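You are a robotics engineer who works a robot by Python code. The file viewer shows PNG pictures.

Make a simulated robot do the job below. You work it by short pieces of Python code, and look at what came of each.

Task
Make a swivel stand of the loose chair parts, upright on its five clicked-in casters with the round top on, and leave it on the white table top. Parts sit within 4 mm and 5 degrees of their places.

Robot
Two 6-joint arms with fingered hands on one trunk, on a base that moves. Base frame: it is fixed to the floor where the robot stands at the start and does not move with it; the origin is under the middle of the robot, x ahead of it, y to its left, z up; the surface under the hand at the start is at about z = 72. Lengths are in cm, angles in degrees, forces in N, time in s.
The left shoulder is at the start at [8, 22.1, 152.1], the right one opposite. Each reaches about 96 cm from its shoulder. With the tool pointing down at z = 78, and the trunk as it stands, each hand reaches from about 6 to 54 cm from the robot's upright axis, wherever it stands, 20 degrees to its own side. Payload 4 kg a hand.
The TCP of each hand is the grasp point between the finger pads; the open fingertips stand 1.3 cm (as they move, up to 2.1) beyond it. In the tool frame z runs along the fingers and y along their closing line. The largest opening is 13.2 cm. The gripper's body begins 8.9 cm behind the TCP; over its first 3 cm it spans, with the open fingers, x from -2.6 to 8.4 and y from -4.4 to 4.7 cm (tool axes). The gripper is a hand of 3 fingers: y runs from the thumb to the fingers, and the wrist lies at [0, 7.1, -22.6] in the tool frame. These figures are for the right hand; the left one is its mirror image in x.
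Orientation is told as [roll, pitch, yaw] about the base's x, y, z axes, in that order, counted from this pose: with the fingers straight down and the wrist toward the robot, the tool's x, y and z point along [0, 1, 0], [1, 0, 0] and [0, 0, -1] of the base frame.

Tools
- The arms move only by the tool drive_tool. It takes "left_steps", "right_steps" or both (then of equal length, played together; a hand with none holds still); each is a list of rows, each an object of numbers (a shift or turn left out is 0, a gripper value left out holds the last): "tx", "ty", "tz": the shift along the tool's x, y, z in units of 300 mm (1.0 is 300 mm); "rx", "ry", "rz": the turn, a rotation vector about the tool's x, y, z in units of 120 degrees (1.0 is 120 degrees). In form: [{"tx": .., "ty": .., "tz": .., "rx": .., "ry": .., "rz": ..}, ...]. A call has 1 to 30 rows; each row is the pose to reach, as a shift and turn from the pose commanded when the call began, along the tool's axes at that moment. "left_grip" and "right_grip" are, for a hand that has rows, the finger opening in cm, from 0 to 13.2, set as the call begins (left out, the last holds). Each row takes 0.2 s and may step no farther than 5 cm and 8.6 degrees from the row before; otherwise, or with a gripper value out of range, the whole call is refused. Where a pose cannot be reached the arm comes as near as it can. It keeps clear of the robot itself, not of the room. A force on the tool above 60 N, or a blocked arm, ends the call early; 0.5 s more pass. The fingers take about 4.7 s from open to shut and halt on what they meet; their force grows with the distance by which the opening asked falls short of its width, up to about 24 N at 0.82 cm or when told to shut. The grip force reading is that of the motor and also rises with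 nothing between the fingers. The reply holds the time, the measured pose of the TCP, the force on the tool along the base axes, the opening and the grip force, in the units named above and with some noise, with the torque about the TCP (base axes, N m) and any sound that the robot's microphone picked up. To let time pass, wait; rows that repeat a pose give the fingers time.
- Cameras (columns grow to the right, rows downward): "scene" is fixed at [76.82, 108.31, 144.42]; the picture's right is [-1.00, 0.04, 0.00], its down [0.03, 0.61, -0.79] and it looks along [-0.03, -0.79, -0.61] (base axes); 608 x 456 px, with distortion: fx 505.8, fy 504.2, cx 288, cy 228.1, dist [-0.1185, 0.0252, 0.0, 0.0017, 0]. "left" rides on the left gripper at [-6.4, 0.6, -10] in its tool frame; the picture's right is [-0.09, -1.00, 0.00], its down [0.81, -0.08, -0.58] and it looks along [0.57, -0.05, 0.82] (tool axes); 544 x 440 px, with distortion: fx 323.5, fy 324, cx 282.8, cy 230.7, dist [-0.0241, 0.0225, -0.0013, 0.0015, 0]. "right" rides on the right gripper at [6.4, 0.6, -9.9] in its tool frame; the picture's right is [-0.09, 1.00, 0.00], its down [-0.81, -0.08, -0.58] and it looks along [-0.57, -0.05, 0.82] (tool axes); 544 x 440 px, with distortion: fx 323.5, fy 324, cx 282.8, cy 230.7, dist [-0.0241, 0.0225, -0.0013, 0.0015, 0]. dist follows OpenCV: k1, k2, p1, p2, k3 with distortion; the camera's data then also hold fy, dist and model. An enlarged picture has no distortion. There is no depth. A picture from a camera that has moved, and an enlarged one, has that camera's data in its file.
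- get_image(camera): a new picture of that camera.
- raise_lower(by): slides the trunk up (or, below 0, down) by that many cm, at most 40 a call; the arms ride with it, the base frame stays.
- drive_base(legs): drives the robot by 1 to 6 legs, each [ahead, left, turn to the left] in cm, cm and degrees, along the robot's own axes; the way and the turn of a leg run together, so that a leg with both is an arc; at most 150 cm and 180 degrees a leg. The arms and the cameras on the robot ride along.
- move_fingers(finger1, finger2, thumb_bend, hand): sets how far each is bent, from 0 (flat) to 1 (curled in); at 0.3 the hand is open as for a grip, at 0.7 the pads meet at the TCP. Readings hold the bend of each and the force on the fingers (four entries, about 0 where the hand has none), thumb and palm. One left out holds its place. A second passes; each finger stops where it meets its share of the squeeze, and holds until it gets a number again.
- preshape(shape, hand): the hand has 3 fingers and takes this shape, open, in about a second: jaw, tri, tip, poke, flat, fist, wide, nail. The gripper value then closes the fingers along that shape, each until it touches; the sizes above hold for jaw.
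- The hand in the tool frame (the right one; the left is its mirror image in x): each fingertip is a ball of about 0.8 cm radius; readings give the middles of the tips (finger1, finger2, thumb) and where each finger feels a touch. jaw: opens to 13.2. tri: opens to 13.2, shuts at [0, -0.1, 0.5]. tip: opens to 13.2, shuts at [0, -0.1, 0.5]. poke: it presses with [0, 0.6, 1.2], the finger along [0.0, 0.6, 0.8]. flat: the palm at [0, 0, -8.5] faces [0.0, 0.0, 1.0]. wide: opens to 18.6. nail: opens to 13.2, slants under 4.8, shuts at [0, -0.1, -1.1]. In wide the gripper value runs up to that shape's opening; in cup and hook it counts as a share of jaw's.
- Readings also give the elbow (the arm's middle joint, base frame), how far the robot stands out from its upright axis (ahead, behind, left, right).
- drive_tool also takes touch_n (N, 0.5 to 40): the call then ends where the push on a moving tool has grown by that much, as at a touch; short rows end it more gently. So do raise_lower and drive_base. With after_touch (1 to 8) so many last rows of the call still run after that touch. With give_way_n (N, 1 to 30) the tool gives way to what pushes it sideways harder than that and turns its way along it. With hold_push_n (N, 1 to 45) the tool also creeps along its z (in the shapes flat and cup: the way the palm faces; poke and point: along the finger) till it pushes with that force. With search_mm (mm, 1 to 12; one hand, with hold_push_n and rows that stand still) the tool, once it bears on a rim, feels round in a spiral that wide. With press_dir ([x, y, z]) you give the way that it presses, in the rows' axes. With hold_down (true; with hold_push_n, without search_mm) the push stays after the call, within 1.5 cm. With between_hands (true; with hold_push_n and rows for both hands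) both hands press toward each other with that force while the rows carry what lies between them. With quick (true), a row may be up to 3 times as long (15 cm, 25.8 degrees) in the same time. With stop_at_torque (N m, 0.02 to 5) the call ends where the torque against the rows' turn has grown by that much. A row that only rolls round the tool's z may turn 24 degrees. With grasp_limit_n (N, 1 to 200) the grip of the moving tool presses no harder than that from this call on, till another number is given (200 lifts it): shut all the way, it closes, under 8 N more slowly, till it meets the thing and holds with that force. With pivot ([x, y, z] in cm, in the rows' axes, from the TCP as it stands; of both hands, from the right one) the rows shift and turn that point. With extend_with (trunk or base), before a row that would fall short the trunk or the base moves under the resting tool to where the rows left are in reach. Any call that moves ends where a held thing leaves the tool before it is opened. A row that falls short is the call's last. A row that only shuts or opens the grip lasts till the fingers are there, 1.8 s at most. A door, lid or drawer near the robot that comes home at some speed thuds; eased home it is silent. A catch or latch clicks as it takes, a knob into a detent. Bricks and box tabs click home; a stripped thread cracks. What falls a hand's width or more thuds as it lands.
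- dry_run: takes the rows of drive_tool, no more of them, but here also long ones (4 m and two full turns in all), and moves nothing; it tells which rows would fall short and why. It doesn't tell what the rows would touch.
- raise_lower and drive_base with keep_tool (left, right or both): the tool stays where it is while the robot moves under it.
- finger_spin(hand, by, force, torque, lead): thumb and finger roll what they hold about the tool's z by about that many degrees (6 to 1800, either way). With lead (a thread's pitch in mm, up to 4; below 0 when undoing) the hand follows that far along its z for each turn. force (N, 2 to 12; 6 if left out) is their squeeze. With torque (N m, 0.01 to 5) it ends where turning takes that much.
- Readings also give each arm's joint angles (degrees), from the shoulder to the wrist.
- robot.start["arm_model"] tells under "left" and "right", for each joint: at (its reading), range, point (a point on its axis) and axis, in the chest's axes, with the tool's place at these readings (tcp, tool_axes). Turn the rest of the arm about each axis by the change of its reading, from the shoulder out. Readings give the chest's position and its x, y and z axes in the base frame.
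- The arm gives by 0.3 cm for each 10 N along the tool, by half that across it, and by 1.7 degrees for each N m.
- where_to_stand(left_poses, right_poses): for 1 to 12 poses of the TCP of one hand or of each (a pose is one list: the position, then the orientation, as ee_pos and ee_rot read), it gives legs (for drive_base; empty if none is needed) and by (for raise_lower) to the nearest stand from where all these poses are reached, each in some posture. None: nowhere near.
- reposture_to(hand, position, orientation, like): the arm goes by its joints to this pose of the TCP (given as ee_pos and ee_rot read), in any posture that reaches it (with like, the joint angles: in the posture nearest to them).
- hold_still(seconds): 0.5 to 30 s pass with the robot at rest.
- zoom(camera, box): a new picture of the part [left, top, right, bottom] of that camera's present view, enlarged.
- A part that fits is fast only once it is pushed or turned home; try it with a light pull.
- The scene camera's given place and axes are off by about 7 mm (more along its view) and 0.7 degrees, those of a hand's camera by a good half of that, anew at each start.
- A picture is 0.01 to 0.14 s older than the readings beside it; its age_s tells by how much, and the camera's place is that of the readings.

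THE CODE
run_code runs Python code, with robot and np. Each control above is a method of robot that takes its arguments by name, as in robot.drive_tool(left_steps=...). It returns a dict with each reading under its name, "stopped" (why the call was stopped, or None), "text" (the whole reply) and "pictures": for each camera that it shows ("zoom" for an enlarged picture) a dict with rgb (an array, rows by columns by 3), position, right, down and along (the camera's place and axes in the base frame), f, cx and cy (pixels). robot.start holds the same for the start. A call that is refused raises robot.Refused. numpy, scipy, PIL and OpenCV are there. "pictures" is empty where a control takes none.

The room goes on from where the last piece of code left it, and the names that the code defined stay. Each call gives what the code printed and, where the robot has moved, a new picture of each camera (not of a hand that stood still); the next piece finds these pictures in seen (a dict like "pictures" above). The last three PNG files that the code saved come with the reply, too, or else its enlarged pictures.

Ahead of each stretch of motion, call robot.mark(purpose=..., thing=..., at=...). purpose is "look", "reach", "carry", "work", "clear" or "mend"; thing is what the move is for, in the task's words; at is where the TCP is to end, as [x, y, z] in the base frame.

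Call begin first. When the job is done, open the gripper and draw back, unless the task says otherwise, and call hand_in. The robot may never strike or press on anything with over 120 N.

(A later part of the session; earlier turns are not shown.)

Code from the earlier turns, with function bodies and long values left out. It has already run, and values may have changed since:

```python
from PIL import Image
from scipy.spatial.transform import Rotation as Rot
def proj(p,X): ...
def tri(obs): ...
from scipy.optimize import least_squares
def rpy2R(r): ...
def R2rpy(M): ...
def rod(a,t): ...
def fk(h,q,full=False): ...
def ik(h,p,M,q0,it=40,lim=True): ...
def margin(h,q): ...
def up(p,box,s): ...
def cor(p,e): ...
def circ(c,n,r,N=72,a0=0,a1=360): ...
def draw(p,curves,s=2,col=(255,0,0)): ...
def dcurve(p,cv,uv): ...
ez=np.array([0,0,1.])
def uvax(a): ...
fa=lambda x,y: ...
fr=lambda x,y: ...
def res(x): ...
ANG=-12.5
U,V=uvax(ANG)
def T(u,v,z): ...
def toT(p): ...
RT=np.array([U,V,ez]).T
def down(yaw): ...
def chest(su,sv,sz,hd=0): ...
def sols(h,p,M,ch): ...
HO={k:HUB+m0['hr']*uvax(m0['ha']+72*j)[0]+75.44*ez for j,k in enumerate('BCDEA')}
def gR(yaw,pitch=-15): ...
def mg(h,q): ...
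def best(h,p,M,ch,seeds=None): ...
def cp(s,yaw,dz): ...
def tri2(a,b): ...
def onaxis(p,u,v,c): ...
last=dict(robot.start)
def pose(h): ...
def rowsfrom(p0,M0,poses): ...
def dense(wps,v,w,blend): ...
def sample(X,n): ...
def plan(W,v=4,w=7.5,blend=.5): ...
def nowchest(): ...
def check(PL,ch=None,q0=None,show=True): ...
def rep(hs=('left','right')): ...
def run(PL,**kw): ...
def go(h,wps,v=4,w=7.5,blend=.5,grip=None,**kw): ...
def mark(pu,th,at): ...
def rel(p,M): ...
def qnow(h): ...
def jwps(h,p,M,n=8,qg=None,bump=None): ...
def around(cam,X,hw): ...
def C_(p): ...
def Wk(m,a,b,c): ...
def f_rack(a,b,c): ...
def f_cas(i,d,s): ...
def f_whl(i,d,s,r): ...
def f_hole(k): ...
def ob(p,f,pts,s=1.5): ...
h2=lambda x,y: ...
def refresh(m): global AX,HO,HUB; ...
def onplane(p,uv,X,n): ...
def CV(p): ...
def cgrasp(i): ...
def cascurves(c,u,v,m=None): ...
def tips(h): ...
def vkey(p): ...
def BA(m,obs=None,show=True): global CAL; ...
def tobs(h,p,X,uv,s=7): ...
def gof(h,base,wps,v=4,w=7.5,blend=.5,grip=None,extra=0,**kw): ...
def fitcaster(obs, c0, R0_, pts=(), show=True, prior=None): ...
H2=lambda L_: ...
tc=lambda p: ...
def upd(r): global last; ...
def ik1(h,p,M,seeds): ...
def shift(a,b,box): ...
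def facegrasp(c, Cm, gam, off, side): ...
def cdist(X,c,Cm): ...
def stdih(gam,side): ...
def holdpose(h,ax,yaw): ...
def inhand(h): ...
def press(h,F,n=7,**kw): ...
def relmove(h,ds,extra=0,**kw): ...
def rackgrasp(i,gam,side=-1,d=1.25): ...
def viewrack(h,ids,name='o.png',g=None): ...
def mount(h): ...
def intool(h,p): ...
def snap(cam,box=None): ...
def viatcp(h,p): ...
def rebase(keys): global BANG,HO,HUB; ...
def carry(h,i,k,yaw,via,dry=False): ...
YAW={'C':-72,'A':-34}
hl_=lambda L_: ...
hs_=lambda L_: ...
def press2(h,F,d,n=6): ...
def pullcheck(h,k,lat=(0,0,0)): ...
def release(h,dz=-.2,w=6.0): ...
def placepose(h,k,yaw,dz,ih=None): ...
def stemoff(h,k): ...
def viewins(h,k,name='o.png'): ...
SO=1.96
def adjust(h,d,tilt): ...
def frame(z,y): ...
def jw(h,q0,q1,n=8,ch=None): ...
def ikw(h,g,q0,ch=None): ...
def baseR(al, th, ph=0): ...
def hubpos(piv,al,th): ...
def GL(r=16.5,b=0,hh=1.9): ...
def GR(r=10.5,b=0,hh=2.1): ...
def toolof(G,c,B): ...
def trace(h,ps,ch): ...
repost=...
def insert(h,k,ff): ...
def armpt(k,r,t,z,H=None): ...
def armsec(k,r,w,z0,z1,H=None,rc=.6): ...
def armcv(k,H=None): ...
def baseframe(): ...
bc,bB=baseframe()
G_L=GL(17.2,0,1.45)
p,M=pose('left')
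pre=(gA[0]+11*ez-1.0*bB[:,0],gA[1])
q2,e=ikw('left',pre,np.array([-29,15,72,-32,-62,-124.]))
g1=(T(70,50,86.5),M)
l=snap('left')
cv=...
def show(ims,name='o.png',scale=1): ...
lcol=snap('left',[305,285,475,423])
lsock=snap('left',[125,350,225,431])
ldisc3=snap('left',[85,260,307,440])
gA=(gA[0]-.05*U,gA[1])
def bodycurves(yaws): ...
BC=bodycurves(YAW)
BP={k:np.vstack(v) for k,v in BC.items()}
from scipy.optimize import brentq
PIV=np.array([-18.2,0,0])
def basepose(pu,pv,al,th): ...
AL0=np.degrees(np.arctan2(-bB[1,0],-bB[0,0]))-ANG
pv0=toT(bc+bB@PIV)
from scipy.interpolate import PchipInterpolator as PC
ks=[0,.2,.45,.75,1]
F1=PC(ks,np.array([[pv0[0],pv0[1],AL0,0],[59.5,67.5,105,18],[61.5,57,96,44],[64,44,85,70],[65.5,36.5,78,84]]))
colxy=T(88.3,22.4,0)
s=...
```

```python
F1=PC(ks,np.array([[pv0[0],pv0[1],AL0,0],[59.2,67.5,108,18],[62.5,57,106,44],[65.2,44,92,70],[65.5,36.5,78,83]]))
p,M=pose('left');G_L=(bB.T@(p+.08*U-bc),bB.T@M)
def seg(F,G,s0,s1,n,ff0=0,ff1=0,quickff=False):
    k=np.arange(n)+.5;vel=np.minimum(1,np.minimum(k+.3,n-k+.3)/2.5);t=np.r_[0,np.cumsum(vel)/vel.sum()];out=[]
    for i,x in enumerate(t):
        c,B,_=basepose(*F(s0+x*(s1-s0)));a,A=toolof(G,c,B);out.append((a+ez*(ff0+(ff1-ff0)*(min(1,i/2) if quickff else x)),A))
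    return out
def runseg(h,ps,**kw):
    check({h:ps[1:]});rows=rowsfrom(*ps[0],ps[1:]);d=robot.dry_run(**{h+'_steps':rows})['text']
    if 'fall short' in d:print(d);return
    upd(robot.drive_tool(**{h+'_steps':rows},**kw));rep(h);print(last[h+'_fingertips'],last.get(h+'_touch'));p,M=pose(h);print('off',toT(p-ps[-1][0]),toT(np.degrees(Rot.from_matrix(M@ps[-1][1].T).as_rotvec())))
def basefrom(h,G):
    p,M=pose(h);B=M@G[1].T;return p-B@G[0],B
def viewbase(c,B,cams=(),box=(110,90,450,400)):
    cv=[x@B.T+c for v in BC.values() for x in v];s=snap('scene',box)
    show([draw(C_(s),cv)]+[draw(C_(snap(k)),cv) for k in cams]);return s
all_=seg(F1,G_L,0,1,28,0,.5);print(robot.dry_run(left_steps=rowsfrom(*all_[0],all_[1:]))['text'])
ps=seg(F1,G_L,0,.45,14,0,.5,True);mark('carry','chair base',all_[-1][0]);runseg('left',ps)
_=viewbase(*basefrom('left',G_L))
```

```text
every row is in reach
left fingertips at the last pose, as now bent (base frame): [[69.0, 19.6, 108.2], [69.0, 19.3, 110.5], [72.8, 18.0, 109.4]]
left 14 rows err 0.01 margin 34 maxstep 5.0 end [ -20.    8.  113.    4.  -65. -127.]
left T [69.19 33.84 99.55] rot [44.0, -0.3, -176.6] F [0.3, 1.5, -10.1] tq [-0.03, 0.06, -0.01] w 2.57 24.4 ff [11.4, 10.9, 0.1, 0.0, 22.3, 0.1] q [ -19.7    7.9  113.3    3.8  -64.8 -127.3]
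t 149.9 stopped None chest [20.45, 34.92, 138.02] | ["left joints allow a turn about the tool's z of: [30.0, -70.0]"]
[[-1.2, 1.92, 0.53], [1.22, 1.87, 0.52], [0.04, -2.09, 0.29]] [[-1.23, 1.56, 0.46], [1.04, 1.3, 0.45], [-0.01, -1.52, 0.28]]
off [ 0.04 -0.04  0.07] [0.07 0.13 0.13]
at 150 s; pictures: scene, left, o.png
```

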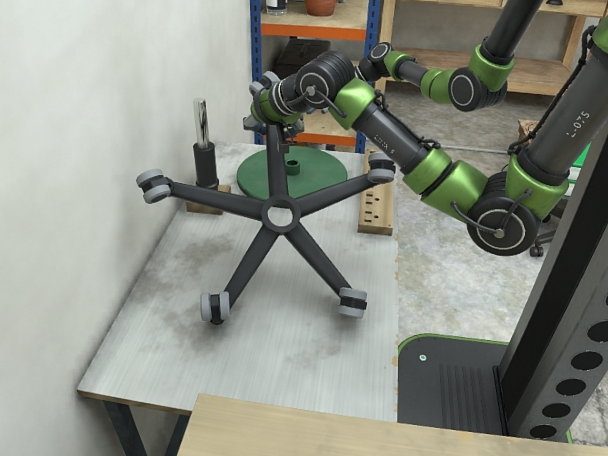

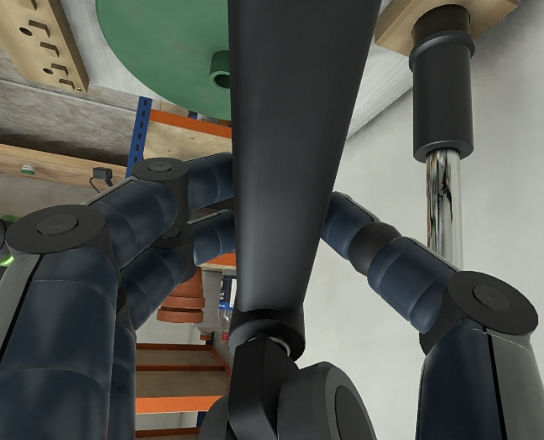

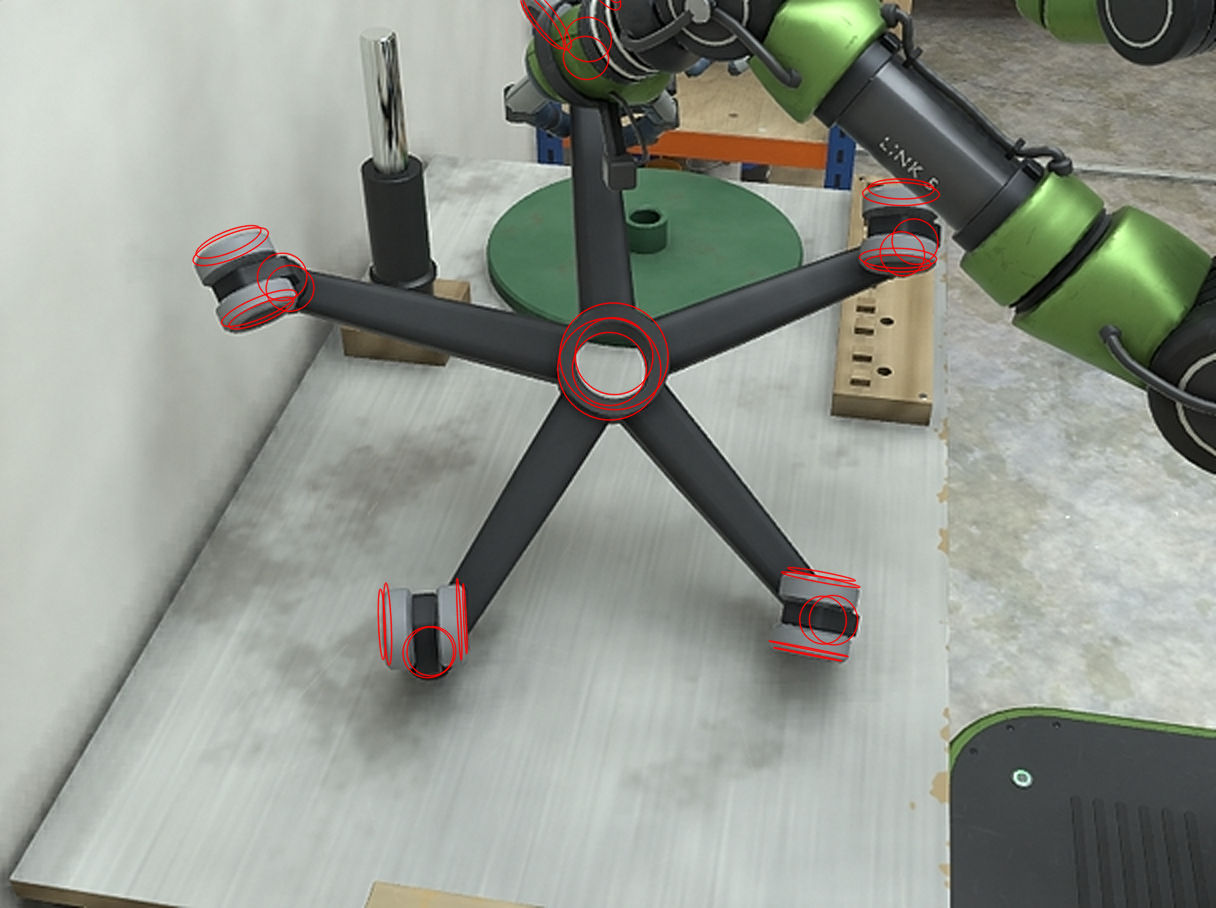

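```python
def armsegs(h,q,ch=None):
    c,C=ch or nowchest();p,M,pts,_=fk(h,q,True);P=np.vstack([pts[1:5],p+M@[0,0,-13]])@C.T+c;return list(zip(P[:-1],P[1:]))
def segd(X,a,b):
    t=np.clip((X-a)@(b-a)/((b-a)@(b-a)),0,1);return np.linalg.norm(X-a-np.outer(t,b-a),axis=1).min()
ps=seg(F1,G_L,.45,1,16,.5,.05);qs=check({'left':ps[1:]})['left'];XB=np.vstack([BP[k] for k in 'BCDE'])
cl=[]
for (a,A),q in zip(ps[1:],qs):
    B=A@G_L[1].T;X=XB@B.T+a-B@G_L[0];cl.append(min(segd(X,*s_) for s_ in armsegs('left',q)))
print(np.array(cl))
if min(cl)>9.5:
    runseg('left',ps);_=viewbase(*basefrom('left',G_L),box=(110,30,450,340))
```

```text
left 16 rows err 0.01 margin 18 maxstep 6.0 end [  -4.   10.  104.   70.  -64. -154.]
[15.01 15.17 15.35 15.48 15.55 15.55 15.4  15.2  14.98 14.72 14.42 14.07 13.68 13.25 12.91 12.75]
left 16 rows err 0.01 margin 18 maxstep 6.0 end [  -4.   10.  104.   70.  -64. -154.]
left T [ 65.2   34.02 108.91] rot [82.8, -0.4, 155.7] F [-0.6, 1.4, -11.5] tq [0.02, 0.02, 0.1] w 2.6 23.4 ff [13.4, 11.4, 0.0, 0.0, 24.2, 0.0] q [  -4.2    9.4  104.4   69.9  -63.2 -154.2]
t 153.4 stopped None chest [20.5, 34.92, 138.02] | ["left joints allow a turn about the tool's z of: [10.0, -90.0]"]
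[[-1.2, 1.92, 0.53], [1.21, 1.99, 0.5], [-0.04, -1.99, 0.3]] [[-1.12, 1.41, 0.53], [1.08, 1.52, 0.53], [0.02, -1.34, 0.3]]
off [-0.03 -0.08 -0.04] [ 0.3  -0.03  0.5 ]
at 153 s; pictures: scene, left, o.png
```

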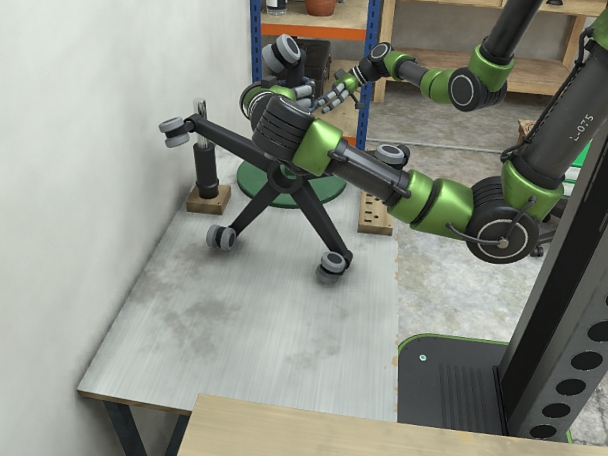

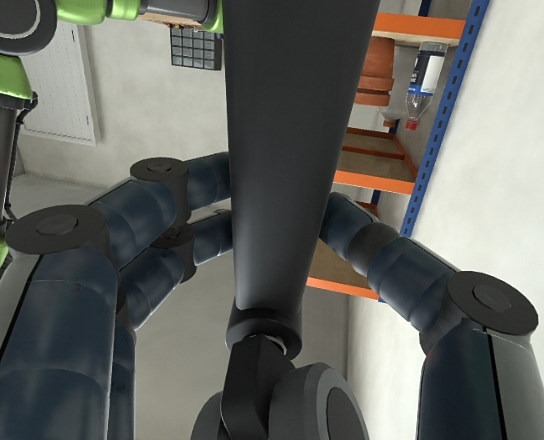

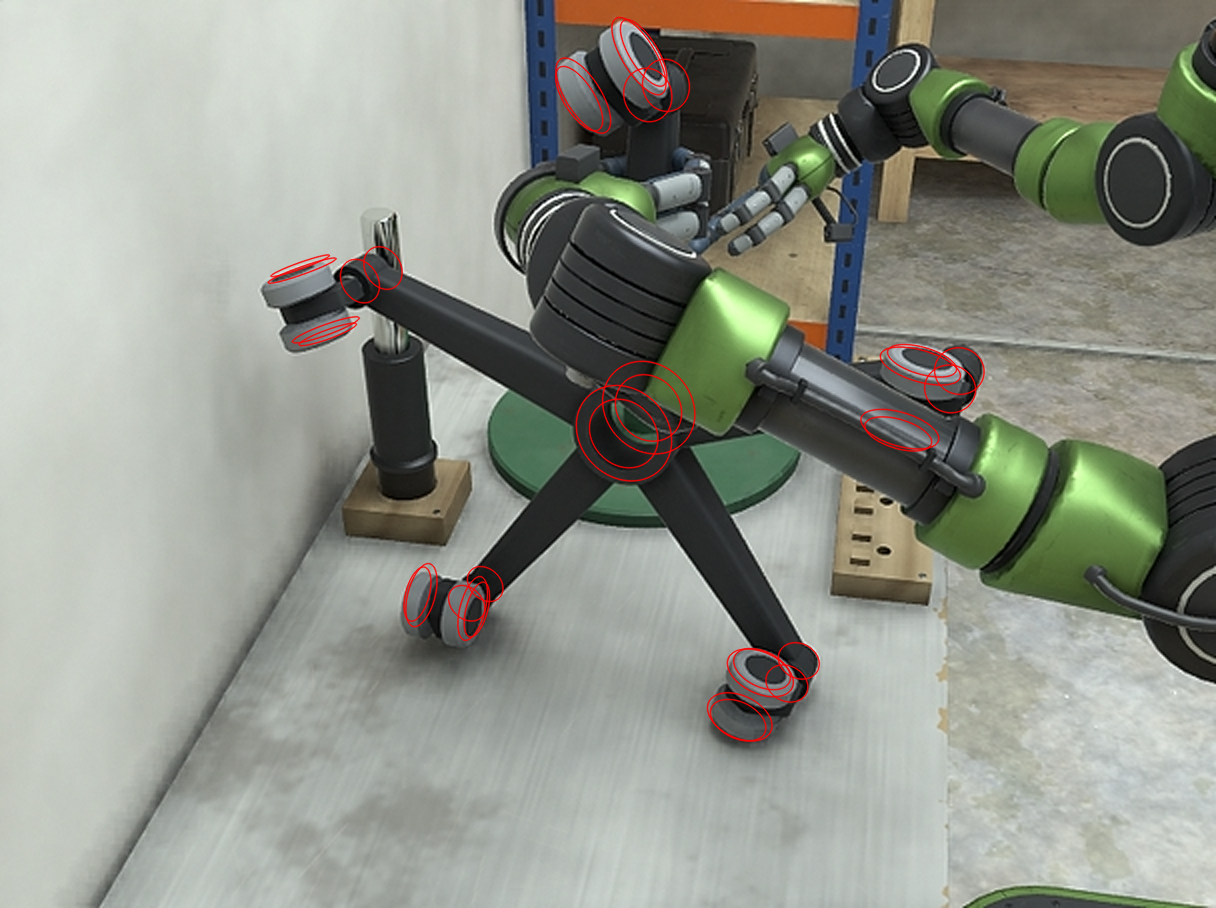

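```python
c,B=basefrom('left',G_L);c=c-.1*ez;G_R=GR(11.7,0,1.8);gR_=toolof(G_R,c,B);pre=(gR_[0]-5*gR_[1][:,2],gR_[1])
p,M=pose('left')
PL=plan({'right':[(gR_[0]-12*gR_[1][:,2],gR_[1]),pre],'left':[(p-.25*ez,M)]},v=4);check(PL)
d=robot.dry_run(**{h+'_steps':rowsfrom(*pose(h),PL[h]+[gR_ if h=='right' else PL[h][-1]]) for h in PL})['text'];print(d)
if 'fall short' not in d:
    mark('reach','chair base',gR_[0]);run(PL,right_grip=5.0)
    def armcvB(c,B):
        return [(x-bc)@bB@B.T+c for x in [armsec('A',r,np.interp(r,[3,21.3],[1.8,1.35]),0,np.interp(r,[3,21.3],[4.2,2.6]),HO) for r in (8,11.7,16,21.3)]]
    r=snap('right');show([draw(C_(r),armcvB(c,B)+[x@B.T+c for x in BC['A']])])
```

```text
right 13 rows err 0.0 margin 0 maxstep 6.0 end [  13.   -7.  104.   92.  -51. -171.]
left 13 rows err 0.02 margin 18 maxstep 0.0 end [  -4.    9.  104.   70.  -63. -154.]
every row is in reach
left fingertips at the last pose, as now bent (base frame): [[69.0, 19.6, 107.5], [68.9, 19.4, 109.8], [72.7, 18.0, 108.7]]
right fingertips at the last pose, as now bent (base frame): [[67.6, 21.4, 102.4], [67.5, 21.1, 104.8], [74.5, 18.0, 103.5]]
right T [ 63.93  29.28 102.72] rot [-97.5, -0.4, 156.1] F [0.8, -0.9, 0.2] tq [0.0, 0.01, 0.0] w 4.94 0.1 ff [0.0, 0.0, 0.0, 0.0, 0.0, 0.1] q [  13.4   -7.5  103.2   92.5  -51.6 -171.9]
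left T [ 65.19  34.07 108.87] rot [82.9, -0.3, 155.7] F [-0.8, 0.7, -2.2] tq [0.03, 0.05, 0.1] w 2.59 24.0 ff [13.2, 11.1, 0.0, 0.0, 24.0, 0.0] q [  -4.2    9.5  104.1   70.1  -63.1 -154.4]
t 157.4 stopped None chest [20.32, 35.04, 138.11] | ["left joints allow a turn about the tool's z of: [10.0, -90.0]", "right joints allow a turn about the tool's z of: [110.0, 0.0]"]
at 157 s; pictures: scene, right, o.png
```

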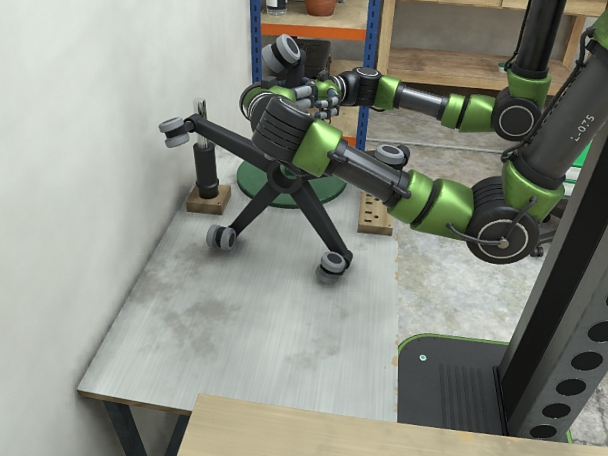

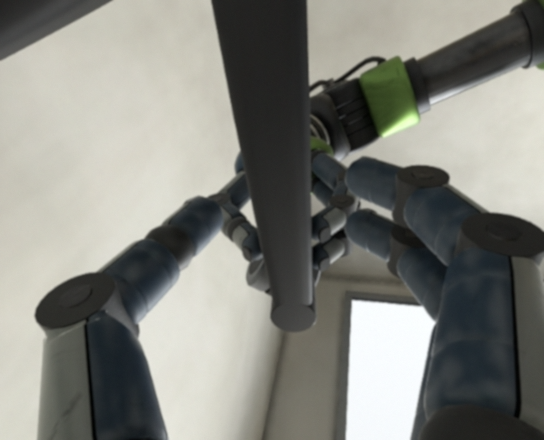

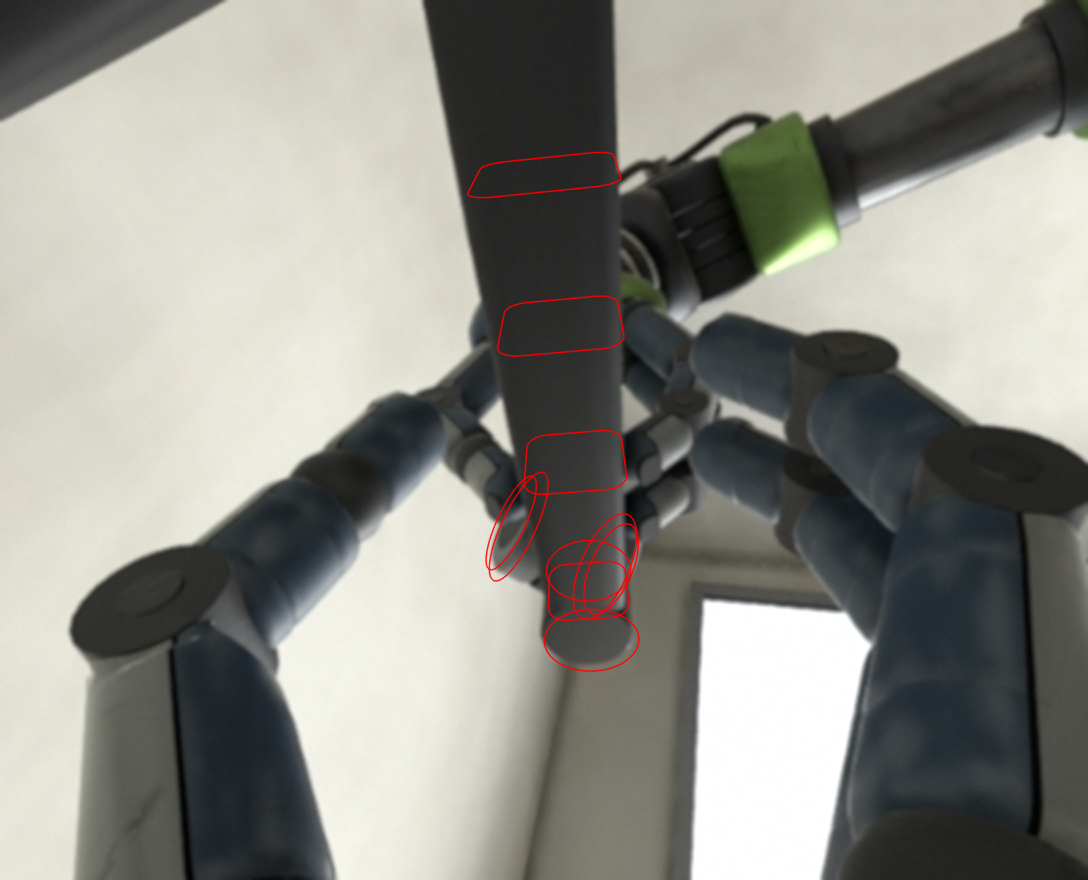

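```python
gR_=(gR_[0]-.1*gR_[1][:,1],gR_[1])
go('right',[gR_],v=1.5,grip=4.4)
upd(robot.drive_tool(right_steps=[{}],right_grip=0,grasp_limit_n=200));rep();print(last['right_fingertips'],last.get('right_touch'))
PIV=np.array([-17,0,6.5]);c,B=basefrom('right',G_R);pw=toT(c+B@PIV);print(pw)
F2=PC([0,.25,.5,.75,1],np.array([[pw[0],pw[1],78,83],[67.2,42.3,86,108],[68.8,39.5,96,133],[70.6,33.8,100,158],[70.9,32.8,100,180]]))
print(toT(toolof(G_R,*basepose(*F2(0))[:2])[0]-pose('right')[0]))
for s in np.linspace(0,1,11):
    c,B,ph=basepose(*F2(s));X=np.vstack(list(BP.values()))@B.T+c;Xt=X@RT
    print(round(s,1),F2(s),round(ph,1),'tcp',toT(toolof(G_R,c,B)[0]),'u',Xt[:,0].min().round(1),Xt[:,0].max().round(1),'v',Xt[:,1].min().round(1),Xt[:,1].max().round(1),'col',np.linalg.norm((X-colxy)[X[:,2]<102][:,:2],axis=1).min().round(1))
all_=seg(F2,G_R,0,1,28);qs=check({'right':all_[1:]});print(qs['right'][::3].round());print(robot.dry_run(right_steps=rowsfrom(*all_[0],all_[1:]))['text'])
```

```text
right T [ 65.4   34.06 103.57] rot [-97.2, -0.4, 155.8] F [-1.2, 0.8, -0.4] tq [0.03, -0.01, 0.03] w 4.24 0.0 ff [0.1, 0.0, 0.1, 0.0, 0.0, 0.1] q [   4.9   -6.7  103.8   90.1  -43.  -170.4]
t 159.1 stopped None chest [20.33, 35.05, 138.11] | ["right joints allow a turn about the tool's z of: [120.0, 0.0]"]
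left T [ 65.28  34.12 108.98] rot [82.9, -0.3, 155.8] F [-1.8, -0.7, -2.6] tq [0.02, -0.02, 0.14] w 2.58 24.2 ff [12.5, 10.9, 0.1, 0.0, 23.2, 0.1] q [  -4.3    9.5  104.1   70.   -63.  -154.4]
right T [ 65.35  34.1  103.61] rot [-97.2, -0.5, 156.1] F [-1.0, 0.9, -0.2] tq [-0.04, -0.02, 0.14] w 2.86 23.9 ff [12.2, 12.0, 0.1, 0.0, 23.1, 0.0] q [   5.    -6.7  103.8   90.1  -43.1 -170.3]
t 160.3 stopped None chest [20.31, 35.07, 138.11] | ["right joints allow a turn about the tool's z of: [120.0, 0.0]"]
[[1.18, 2.36, 0.5], [-1.14, 2.16, 0.45], [0.0, -2.18, 0.32]] [[1.26, 1.82, 0.5], [-1.05, 1.6, 0.44], [0.03, -1.57, 0.31]]
[66.84 42.73 75.79]
[-0.14  0.13 -0.15]
0.0 [66.84 42.73 78.   83.  ] 0.4 tcp [ 65.21  34.23 103.46] u 42.6 92.2 v 28.7 47.8 col 6.4
0.1 [66.91 42.65 80.97 93.  ] 2.4 tcp [ 67.53  38.82 104.05] u 44.4 94.1 v 33.7 49.5 col 11.4
0.2 [ 67.09  42.44  84.25 103.  ] 4.1 tcp [ 69.28  43.62 103.96] u 46.0 95.4 v 34.2 54.2 col 14.0
0.3 [ 67.39  42.03  87.99 113.  ] 4.4 tcp [ 69.81  48.38 103.31] u 46.5 95.7 v 34.5 60.9 col 14.0
0.4 [ 68.05  40.95  92.51 123.  ] 4.4 tcp [ 69.61  52.3  101.83] u 46.4 95.2 v 33.4 66.5 col 13.7
0.5 [ 68.8  39.5  96.  133. ] 4.1 tcp [68.89 55.37 99.5 ] u 46.0 94.4 v 31.5 70.8 col 13.0
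0.6 [ 69.63  37.12  98.23 143.15] 3.6 tcp [68.13 56.95 96.35] u 45.6 93.8 v 29.2 73.2 col 11.5
0.7 [ 70.4   34.49  99.77 153.2 ] 3.0 tcp [67.35 57.58 92.52] u 45.1 93.2 v 27.0 74.1 col 9.8
0.8 [ 70.7   33.48 100.   162.63] 2.1 tcp [66.7  59.01 88.39] u 44.7 92.8 v 26.7 75.5 col 9.6
0.9 [ 70.84  32.99 100.   171.55] 1.1 tcp [66.22 60.22 84.08] u 44.3 92.6 v 27.1 76.4 col 10.0
1.0 [ 70.9  32.8 100.  180. ] -0.0 tcp [65.92 61.06 79.75] u 44.1 92.6 v 27.0 76.6 col 10.7
right 28 rows err 0.02 margin 5 maxstep 9.0 end [ -48.   35.   50.  -29.  -55. -132.]
[[   4.   -6.  105.   86.  -42. -167.]
 [  -3.   -0.  106.   64.  -44. -151.]
 [ -10.    8.  105.   45.  -51. -140.]
 [ -18.   15.  101.   33.  -57. -138.]
 [ -24.   20.   96.   24.  -63. -140.]
 [ -30.   23.   91.   14.  -65. -142.]
 [ -35.   24.   85.    4.  -65. -145.]
 [ -40.   27.   76.   -8.  -63. -142.]
 [ -45.   30.   63.  -20.  -59. -137.]
 [ -48.   35.   50.  -29.  -55. -132.]]
right hand would fall short: row 8, 9, 10, 11, 12, 13, 14, 15, 16, 17, 18, 19, 20, 21, 22, 23, 24, 25, 26, 27, 28 (row 8: the arm would meet the other arm; short by 0.5 cm and 1.0 degrees; the last pose is in reach with the trunk moved by 5.0 cm; with extend_with the robot looks for a place from which the rows are in reach)
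right fingertips at the last pose, as now bent (base frame): [[75.1, 44.1, 79.4], [75.3, 46.5, 79.4], [79.6, 45.2, 79.6]]
at 160 s; pictures: scene, right
```

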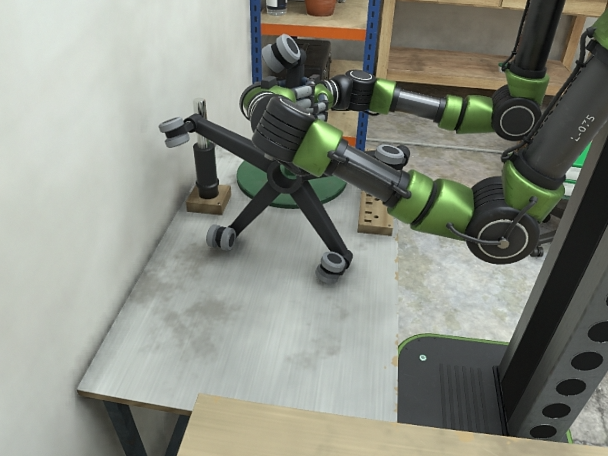

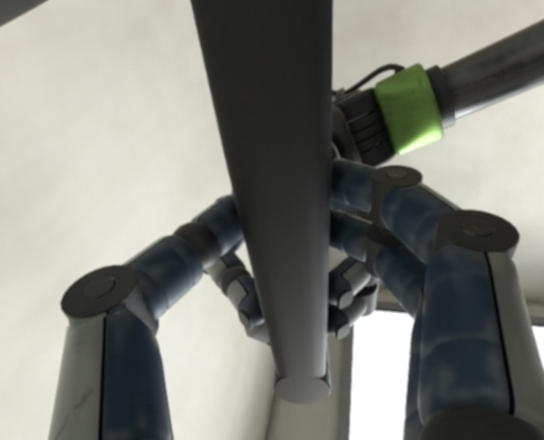

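```python
c,B,_=basepose(*F2(0));p,M=pose('right');G_R=(B.T@(p-c),B.T@M)
F2=PC([0,.12,.3,.62,.88,1],np.array([[pw[0],pw[1],78,83],[66.4,41.5,82,94],[65.3,37.8,92,103],[65.9,39.2,92,142],[68.3,34.0,93,169],[68.5,33.6,93,180]]))
for s in np.linspace(0,1,11):
    c,B,ph=basepose(*F2(s));X=np.vstack(list(BP.values()))@B.T+c;Xt=X@RT;lo=Xt[Xt[:,2]<75.5]
    print(round(s,1),F2(s),round(ph,1),'u',Xt[:,0].min().round(1),Xt[:,0].max().round(1),'v',Xt[:,1].min().round(1),Xt[:,1].max().round(1),'rack',np.hypot(np.maximum(lo[:,0]-50.6,0),np.maximum(lo[:,1]-28.6,0)).min().round(1))
all_=seg(F2,G_R,0,1,28);check({'right':all_[1:]})
p,M=pose('left');g1=(p-7*M[:,2],M);gpark=(T(58,80,110),rod(ez,40)@M)
PL=plan({'left':[g1,gpark]},v=4.2);check(PL)
d=robot.dry_run(left_steps=rowsfrom(p,M,PL['left']))['text'];print(d,toT(gpark[0]+gpark[1]@[0,7.1,-22.6]))
```

```text
0.0 [66.84 42.73 78.   83.  ] 0.4 u 42.6 92.2 v 28.7 47.8 rack 10.7
0.1 [66.49 41.76 81.2  92.57] 2.3 u 44.0 93.7 v 32.7 48.3 rack 8.8
0.2 [65.83 39.63 87.18 98.03] 3.2 u 44.2 93.6 v 32.2 48.0 rack 5.0
0.3 [ 65.3  37.8  92.  103. ] 4.1 u 44.0 93.0 v 30.4 49.9 rack 1.9
0.4 [ 65.37  38.12  92.   112.87] 4.4 u 44.1 93.0 v 30.6 57.1 rack 5.2
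0.5 [ 65.56  38.76  92.   126.34] 4.3 u 43.9 92.7 v 31.4 66.3 rack 6.9
0.6 [ 65.84  39.18  92.   139.68] 3.8 u 43.6 92.5 v 32.4 73.8 rack 7.2
0.7 [ 66.52  38.12  92.23 150.74] 3.2 u 43.7 92.6 v 32.0 77.2 rack 6.4
0.8 [ 67.71  35.38  92.77 161.1 ] 2.3 u 44.2 93.2 v 30.0 77.5 rack 5.0
0.9 [ 68.35  33.9   93.   170.91] 1.2 u 44.4 93.4 v 29.5 77.7 rack 5.0
1.0 [ 68.5  33.6  93.  180. ] -0.0 u 44.3 93.5 v 29.3 77.9 rack 5.1
right 28 rows err 0.0 margin 5 maxstep 8.0 end [ -49.   42.   38.  -34.  -55. -121.]
left 13 rows err 0.0 margin 15 maxstep 6.0 end [  59.    8.  108.   81.  -84. -157.]
every row is in reach
left fingertips at the last pose, as now bent (base frame): [[72.2, 64.6, 108.3], [72.3, 64.3, 110.7], [76.1, 65.7, 109.5]] [ 41.13  96.39 112.83]
at 160 s; pictures: scene
```

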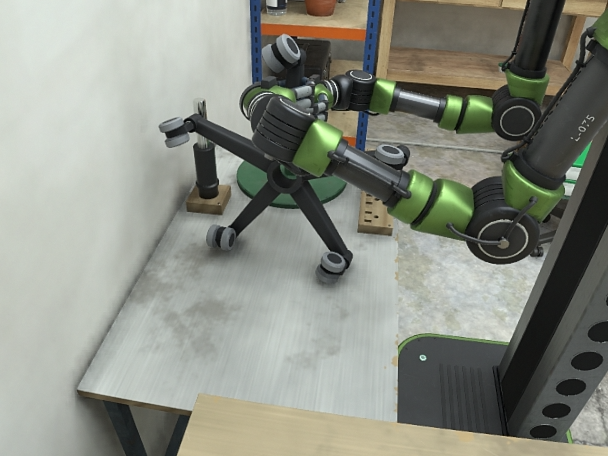

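```python
gpark=(T(46,80,112),rod(ez,58)@M)
PL=plan({'left':[g1,(T(60,62,111),rod(ez,25)@M),gpark]},v=4.4);check(PL)
d=robot.dry_run(left_steps=rowsfrom(p,M,PL['left']))['text'];print(d,toT(gpark[0]+gpark[1]@[0,7.1,-22.6]))
F2=PC([0,.12,.3,.62,.88,1],np.array([[pw[0],pw[1],78,83],[66.4,41.7,82,94],[65.6,38.6,92,103],[66.0,39.6,92,142],[68.1,33.6,93,169],[68.3,33.2,93,180]]))
if 'fall short' not in d:
    mark('clear','chair base',gpark[0]);upd(robot.drive_tool(left_steps=[{}],left_grip=4.6));rep()
    run(PL)
    mark('carry','chair base',toolof(G_R,*basepose(*F2(1))[:2])[0])
    runseg('right',seg(F2,G_R,0,.42,14,0,.3,True));_=viewbase(*basefrom('right',G_R),box=(110,30,450,340))
```

```text
left 14 rows err 0.0 margin 17 maxstep 8.0 end [  81.   -7.  129.   82.  -88. -152.]
every row is in reach
left fingertips at the last pose, as now bent (base frame): [[60.9, 66.8, 110.3], [61.1, 66.5, 112.7], [64.2, 69.0, 111.5]] [ 24.89  90.37 114.83]
left T [ 65.22  34.09 108.93] rot [82.9, -0.3, 155.6] F [0.2, 0.5, 0.1] tq [-0.02, -0.02, -0.04] w 4.49 0.1 ff [0.0, 0.0, 0.0, 0.1, 0.0, 0.0] q [  -4.3    9.6  103.7   70.2  -63.  -154.7]
right T [ 65.28  33.98 103.56] rot [-97.2, -0.5, 156.2] F [-2.2, -0.8, 0.4] tq [-0.01, -0.01, 0.14] w 2.86 24.1 ff [12.5, 12.4, 0.0, 0.0, 23.0, 0.1] q [   5.1   -6.6  103.7   90.2  -43.3 -170.4]
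t 162.6 stopped None chest [20.28, 35.07, 138.11] | ["left joints allow a turn about the tool's z of: [10.0, -90.0]"]
left T [ 46.07  79.9  111.45] rot [83.0, -0.4, -146.5] F [-0.7, -0.5, -0.3] tq [-0.02, -0.01, -0.01] w 4.49 0.1 ff [0.1, 0.0, 0.0, 0.0, 0.1, 0.1] q [  80.7   -7.8  128.1   82.4  -88.1 -153.6]
t 165.9 stopped None chest [20.29, 35.1, 138.1] | ["left joints allow a turn about the tool's z of: [10.0, -50.0]"]
right 14 rows err 0.02 margin 5 maxstep 7.0 end [ -13.   11.  105.   41.  -61. -142.]
right T [ 68.07  46.73 104.02] rot [-65.2, -4.7, 169.3] F [4.6, 1.2, 9.8] tq [0.09, -0.03, -0.23] w 2.92 24.0 ff [11.4, 11.3, 0.0, 0.0, 26.3, 0.0] q [ -12.6   11.2  105.6   40.8  -60.7 -141.7]
t 169.2 stopped None chest [20.27, 35.16, 138.06] | ["right joints allow a turn about the tool's z of: [80.0, -20.0]"]
[[1.2, 2.29, 0.64], [-1.14, 2.16, 0.45], [0.0, -2.18, 0.32]] [[1.17, 1.84, 0.61], [-1.04, 1.7, 0.57], [-0.05, -1.52, 0.36]]
off [0.31 0.13 0.52] [ 0.37 -0.18 -0.66]
at 169 s; pictures: scene, right, left, o.png
```

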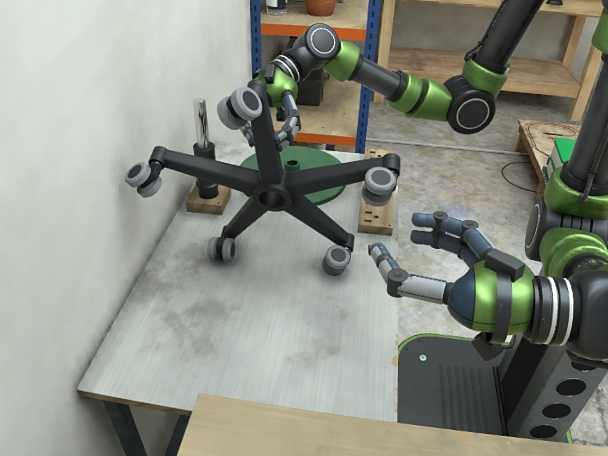

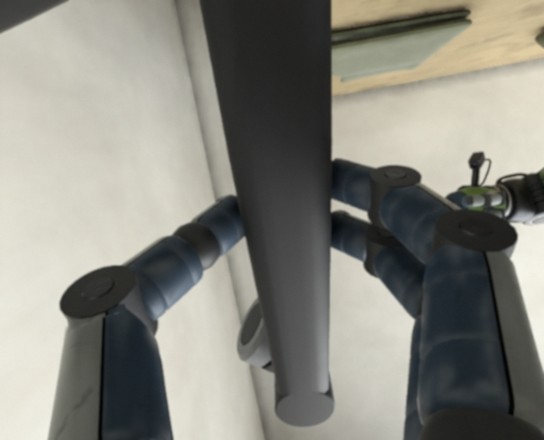

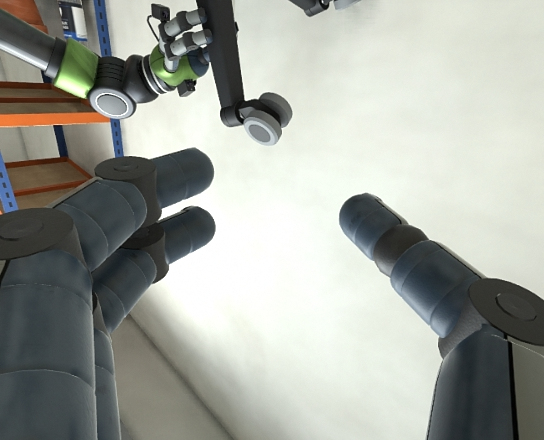

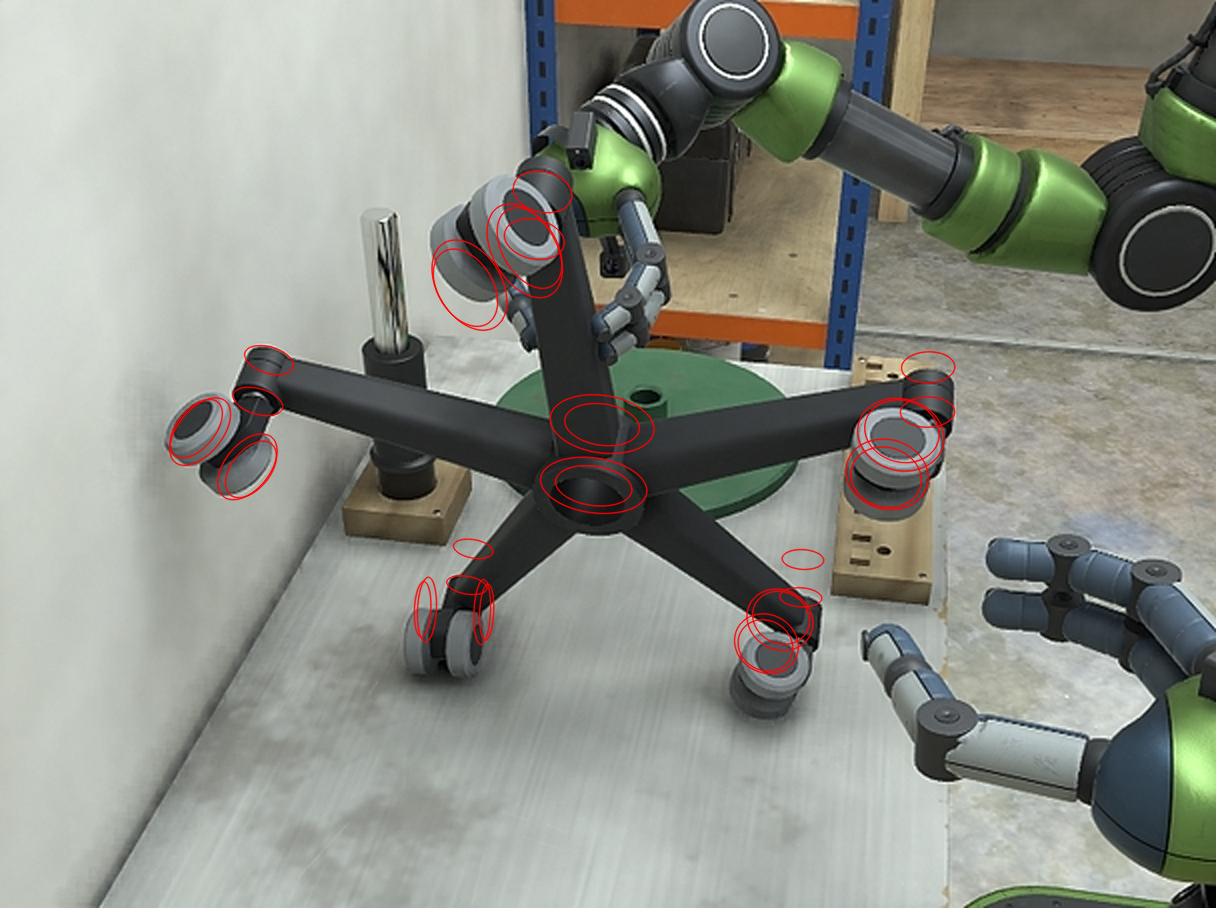

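```python
s=C_(_);q2_=lambda x,y:(x/2-.25,y/2-.25)
def cap(k,sg):return BC[k][4 if sg>0 else 5][:-1].mean(0)
def fitbase(s,pts,x0):
    def res(x):
        c,B,_=basepose(*x);r=[]
        for X,uv in pts:
            if isinstance(X,str):X=min((cap(X,1),cap(X,-1)),key=lambda a:np.linalg.norm(c+B@a-s['position']))
            r+=list(proj(s,c+B@np.array(X))[0]-q2_(*uv))
        return r
    o=least_squares(res,x0,loss='soft_l1');print(o.x,o.fun.round(1));return o.x
xb=fitbase(s,[((0,0,4.87),(590,503)),('A',(527,215)),('B',(196,415)),('E',(897,431)),('D',(778,657)),('C',(478,643))],[67,44,90,107])
c,B,ph=basepose(*xb);p,M=pose('right');print(ph,B.T@(p-c));print(B.T@M);print([B.T@(t-c) for t in tips('right')])
_=viewbase(c,B,box=(110,30,450,340))
```

```text
[ 65.69  42.61  89.1  107.87] [-0.1 -1.8 -0.9 -1.4 -0.4  1.7  0.2  0.7  0.4 -0.3  1.5  0.3]
4.372794470334536 [12.07  0.09  1.49]
[[-0.99 -0.01 -0.12]
 [ 0.01 -1.   -0.04]
 [-0.12 -0.05  0.99]]
[array([10.78, -2.21,  1.87]), array([13.13, -2.11,  1.98]), array([12.05,  2.25,  1.91])]
at 169 s; pictures: o.png
```

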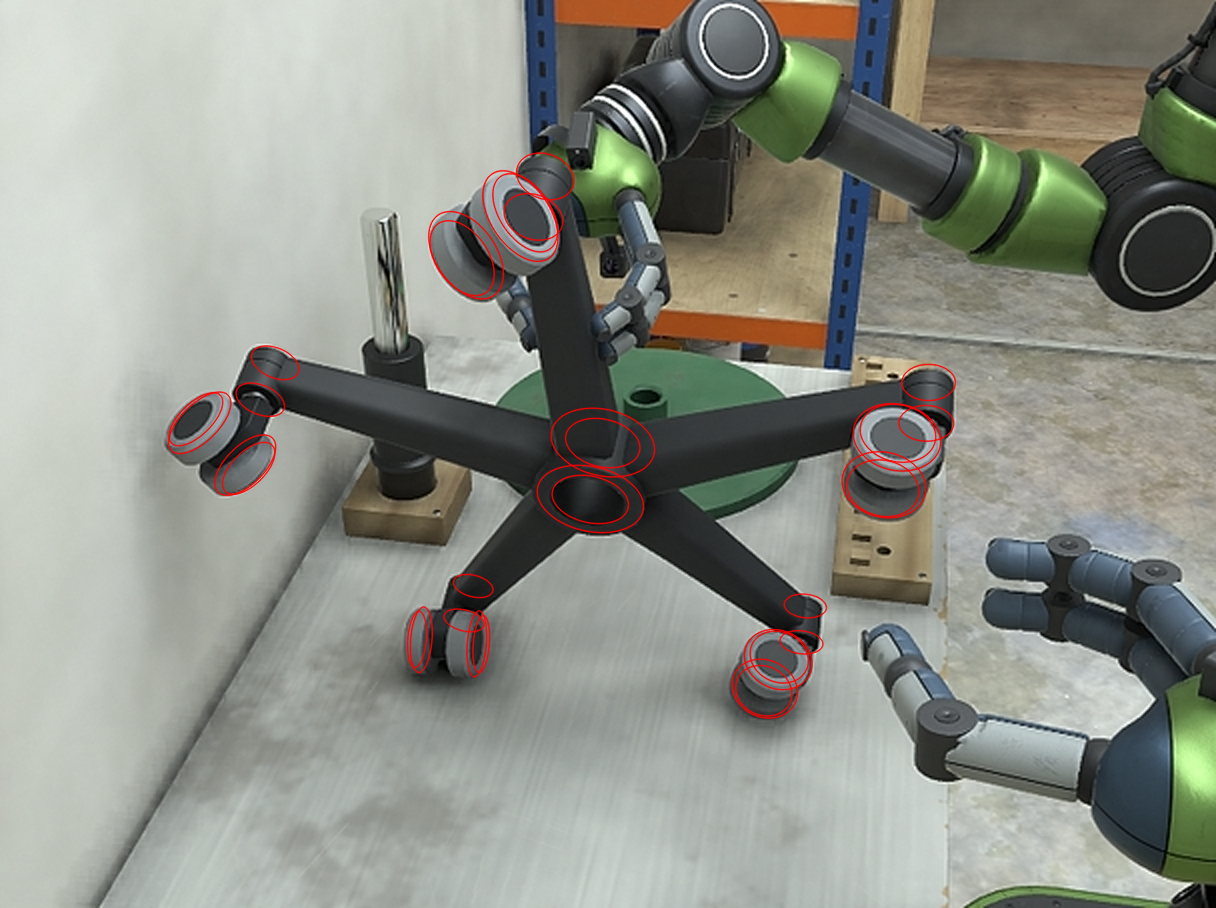

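```python
cmd=seg(F2,G_R,0,.42,14,0,.3,True)[-1]
G_R=(np.array([12.05,0.05,1.45]),frame([-.12,-.015,.99],[0,-1,0]))
F3=PC([0,.5,.85,1],np.array([[65.7,42.6,89.5,108],[65.7,43.0,90.5,146],[67.6,34.0,93,168],[67.8,33.2,93,180]]))
all_=seg(F3,G_R,0,1,28);check({'right':all_[1:]});print(robot.dry_run(right_steps=rowsfrom(*cmd,all_[1:]))['text'])
for s_ in np.linspace(0,1,11):
    c,B,ph=basepose(*F3(s_));Xt=(np.vstack(list(BP.values()))@B.T+c)@RT;print(F3(s_),Xt[:,0].max().round(1),Xt[Xt[:,1].argmax()])
ps=seg(F3,G_R,0,.5,12,.25,.1);ps[0]=cmd
runseg('right',ps);_=viewbase(*basefrom('right',G_R),box=(110,90,450,400))
```

```text
right 28 rows err 0.02 margin 10 maxstep 9.0 end [ -51.   48.   25.  -40.  -56. -117.]
every row is in reach
right fingertips at the last pose, as now bent (base frame): [[75.8, 45.4, 79.1], [76.3, 47.8, 78.9], [80.4, 45.9, 79.1]]
[ 65.7  42.6  89.5 108. ] 93.8 [ 68.7   58.16 114.76]
[ 65.7   42.8   89.55 116.22] 93.7 [ 68.72  63.93 112.36]
[ 65.7   42.91  89.7  124.12] 93.5 [ 68.66  69.04 109.5 ]
[ 65.7   42.97  89.92 131.72] 93.3 [ 68.28  73.47 105.95]
[ 65.7   43.    90.19 139.01] 93.0 [ 67.92  77.22 102.23]
[ 65.7  43.   90.5 146. ] 92.6 [67.38 80.3  98.06]
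[ 66.04  41.38  91.16 152.39] 92.5 [67.01 81.06 94.15]
[ 66.76  37.94  92.13 158.35] 92.6 [66.7  79.4  90.11]
[ 67.42  34.8   92.88 164.57] 92.7 [66.5  77.66 85.68]
[ 67.69  33.61  93.   171.75] 92.8 [66.45 77.51 80.57]
[ 67.8  33.2  93.  180. ] 92.8 [66.45 77.51 74.5 ]
right 12 rows err 0.01 margin 34 maxstep 6.0 end [ -42.   31.   80.   -8.  -68. -128.]
right T [66.87 64.45 95.29] rot [-27.0, -4.1, 168.0] F [1.0, 2.9, -8.2] tq [0.01, 0.02, -0.15] w 2.88 23.9 ff [11.4, 10.9, 0.1, 0.0, 22.4, 0.0] q [ -42.3   30.2   80.4   -8.3  -67.7 -127.3]
t 172.0 stopped None chest [20.59, 35.24, 138.05] | ["right joints allow a turn about the tool's z of: [110.0, -30.0]"]
[[1.13, 2.35, 0.48], [-1.14, 2.16, 0.45], [0.0, -2.18, 0.32]] [[1.11, 1.73, 0.61], [-1.09, 1.7, 0.48], [-0.11, -1.57, 0.28]]
off [ 0.06  0.18 -0.21] [-0.11 -0.15 -0.39]
at 172 s; pictures: scene, right, o.png
```

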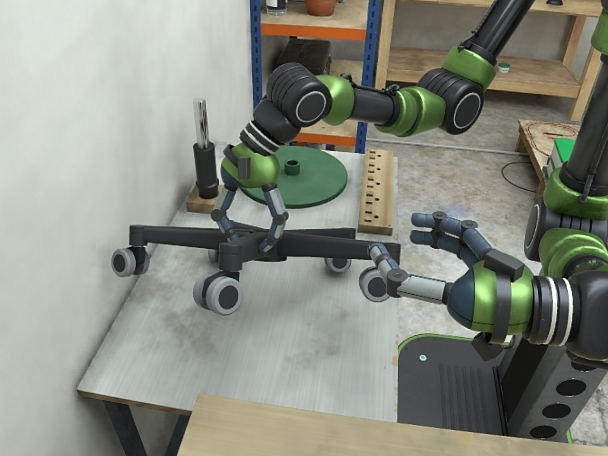

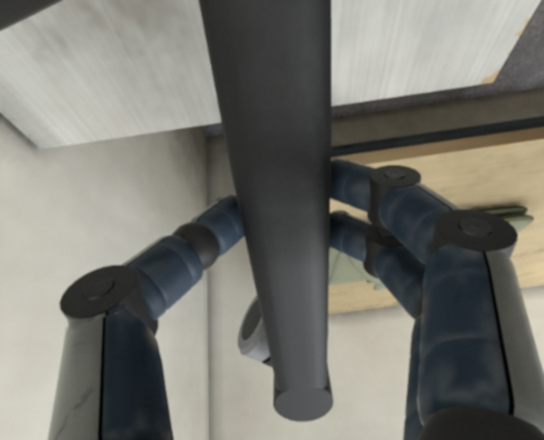

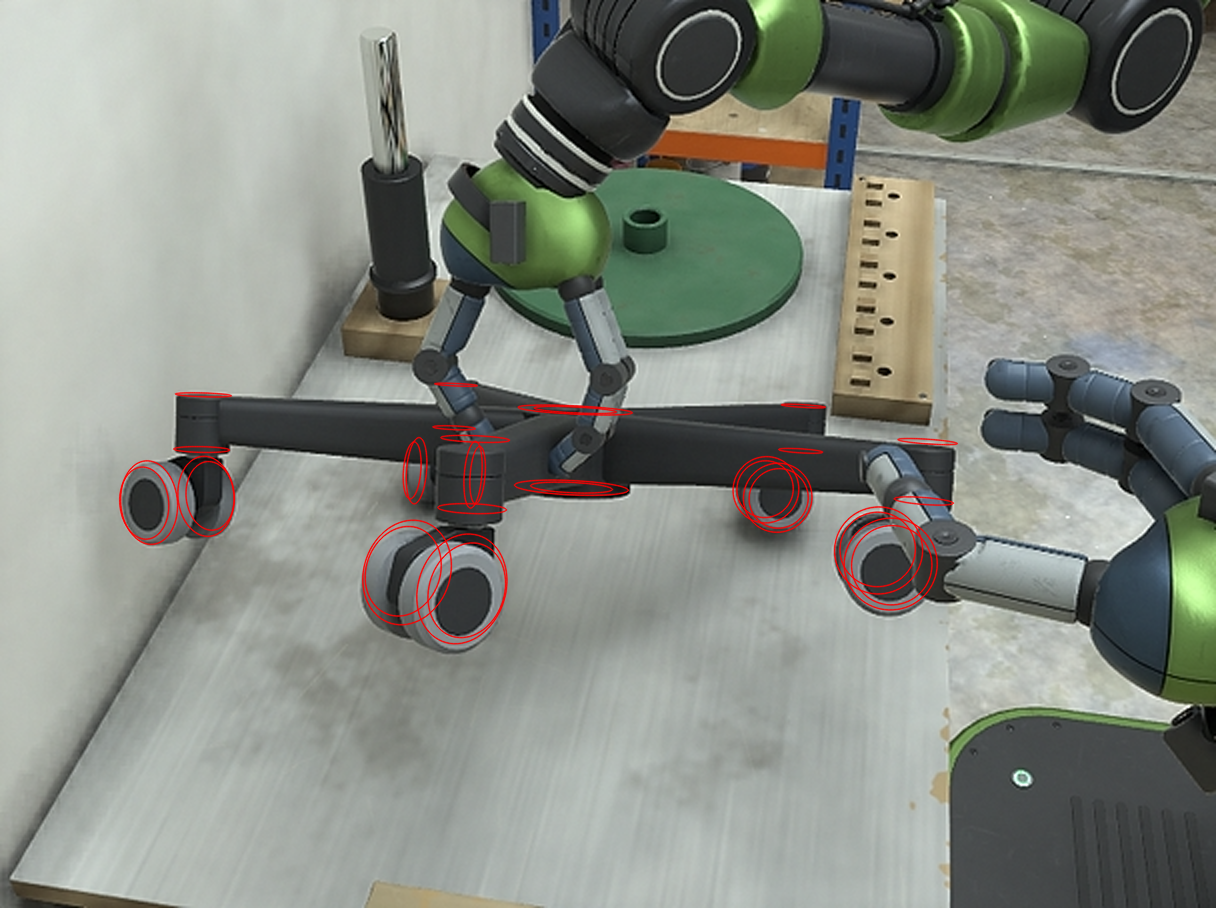

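```python
F3=PC([0,.5,.85,1],np.array([[65.7,42.6,89.5,108],[65.7,43.0,90.5,146],[67.2,34.0,92,168],[67.4,32.8,92,180]]))
ps=seg(F3,G_R,.5,.85,14,.1,.25)
runseg('right',ps);_=viewbase(*basefrom('right',G_R),box=(110,130,450,440))
```

```text
right 14 rows err 0.02 margin 41 maxstep 2.0 end [ -47.   34.   63.  -24.  -67. -130.]
right T [66.67 61.49 85.89] rot [-5.1, -2.3, 169.1] F [-0.5, 1.5, -9.4] tq [0.03, -0.04, -0.3] w 2.8 23.9 ff [11.2, 10.7, 0.0, 0.0, 21.0, 0.1] q [ -46.6   34.1   61.7  -24.8  -66.3 -129. ]
t 175.2 stopped None chest [20.59, 35.27, 138.05] | ["right joints allow a turn about the tool's z of: [60.0, -30.0]"]
[[1.13, 2.35, 0.48], [-1.21, 2.08, 0.51], [0.03, -2.29, 0.37]] [[1.19, 1.66, 0.53], [-1.11, 1.61, 0.46], [-0.04, -1.63, 0.39]]
off [ 0.09  0.13 -0.12] [ 0.01 -0.07 -0.48]
at 175 s; pictures: scene, right, o.png
```

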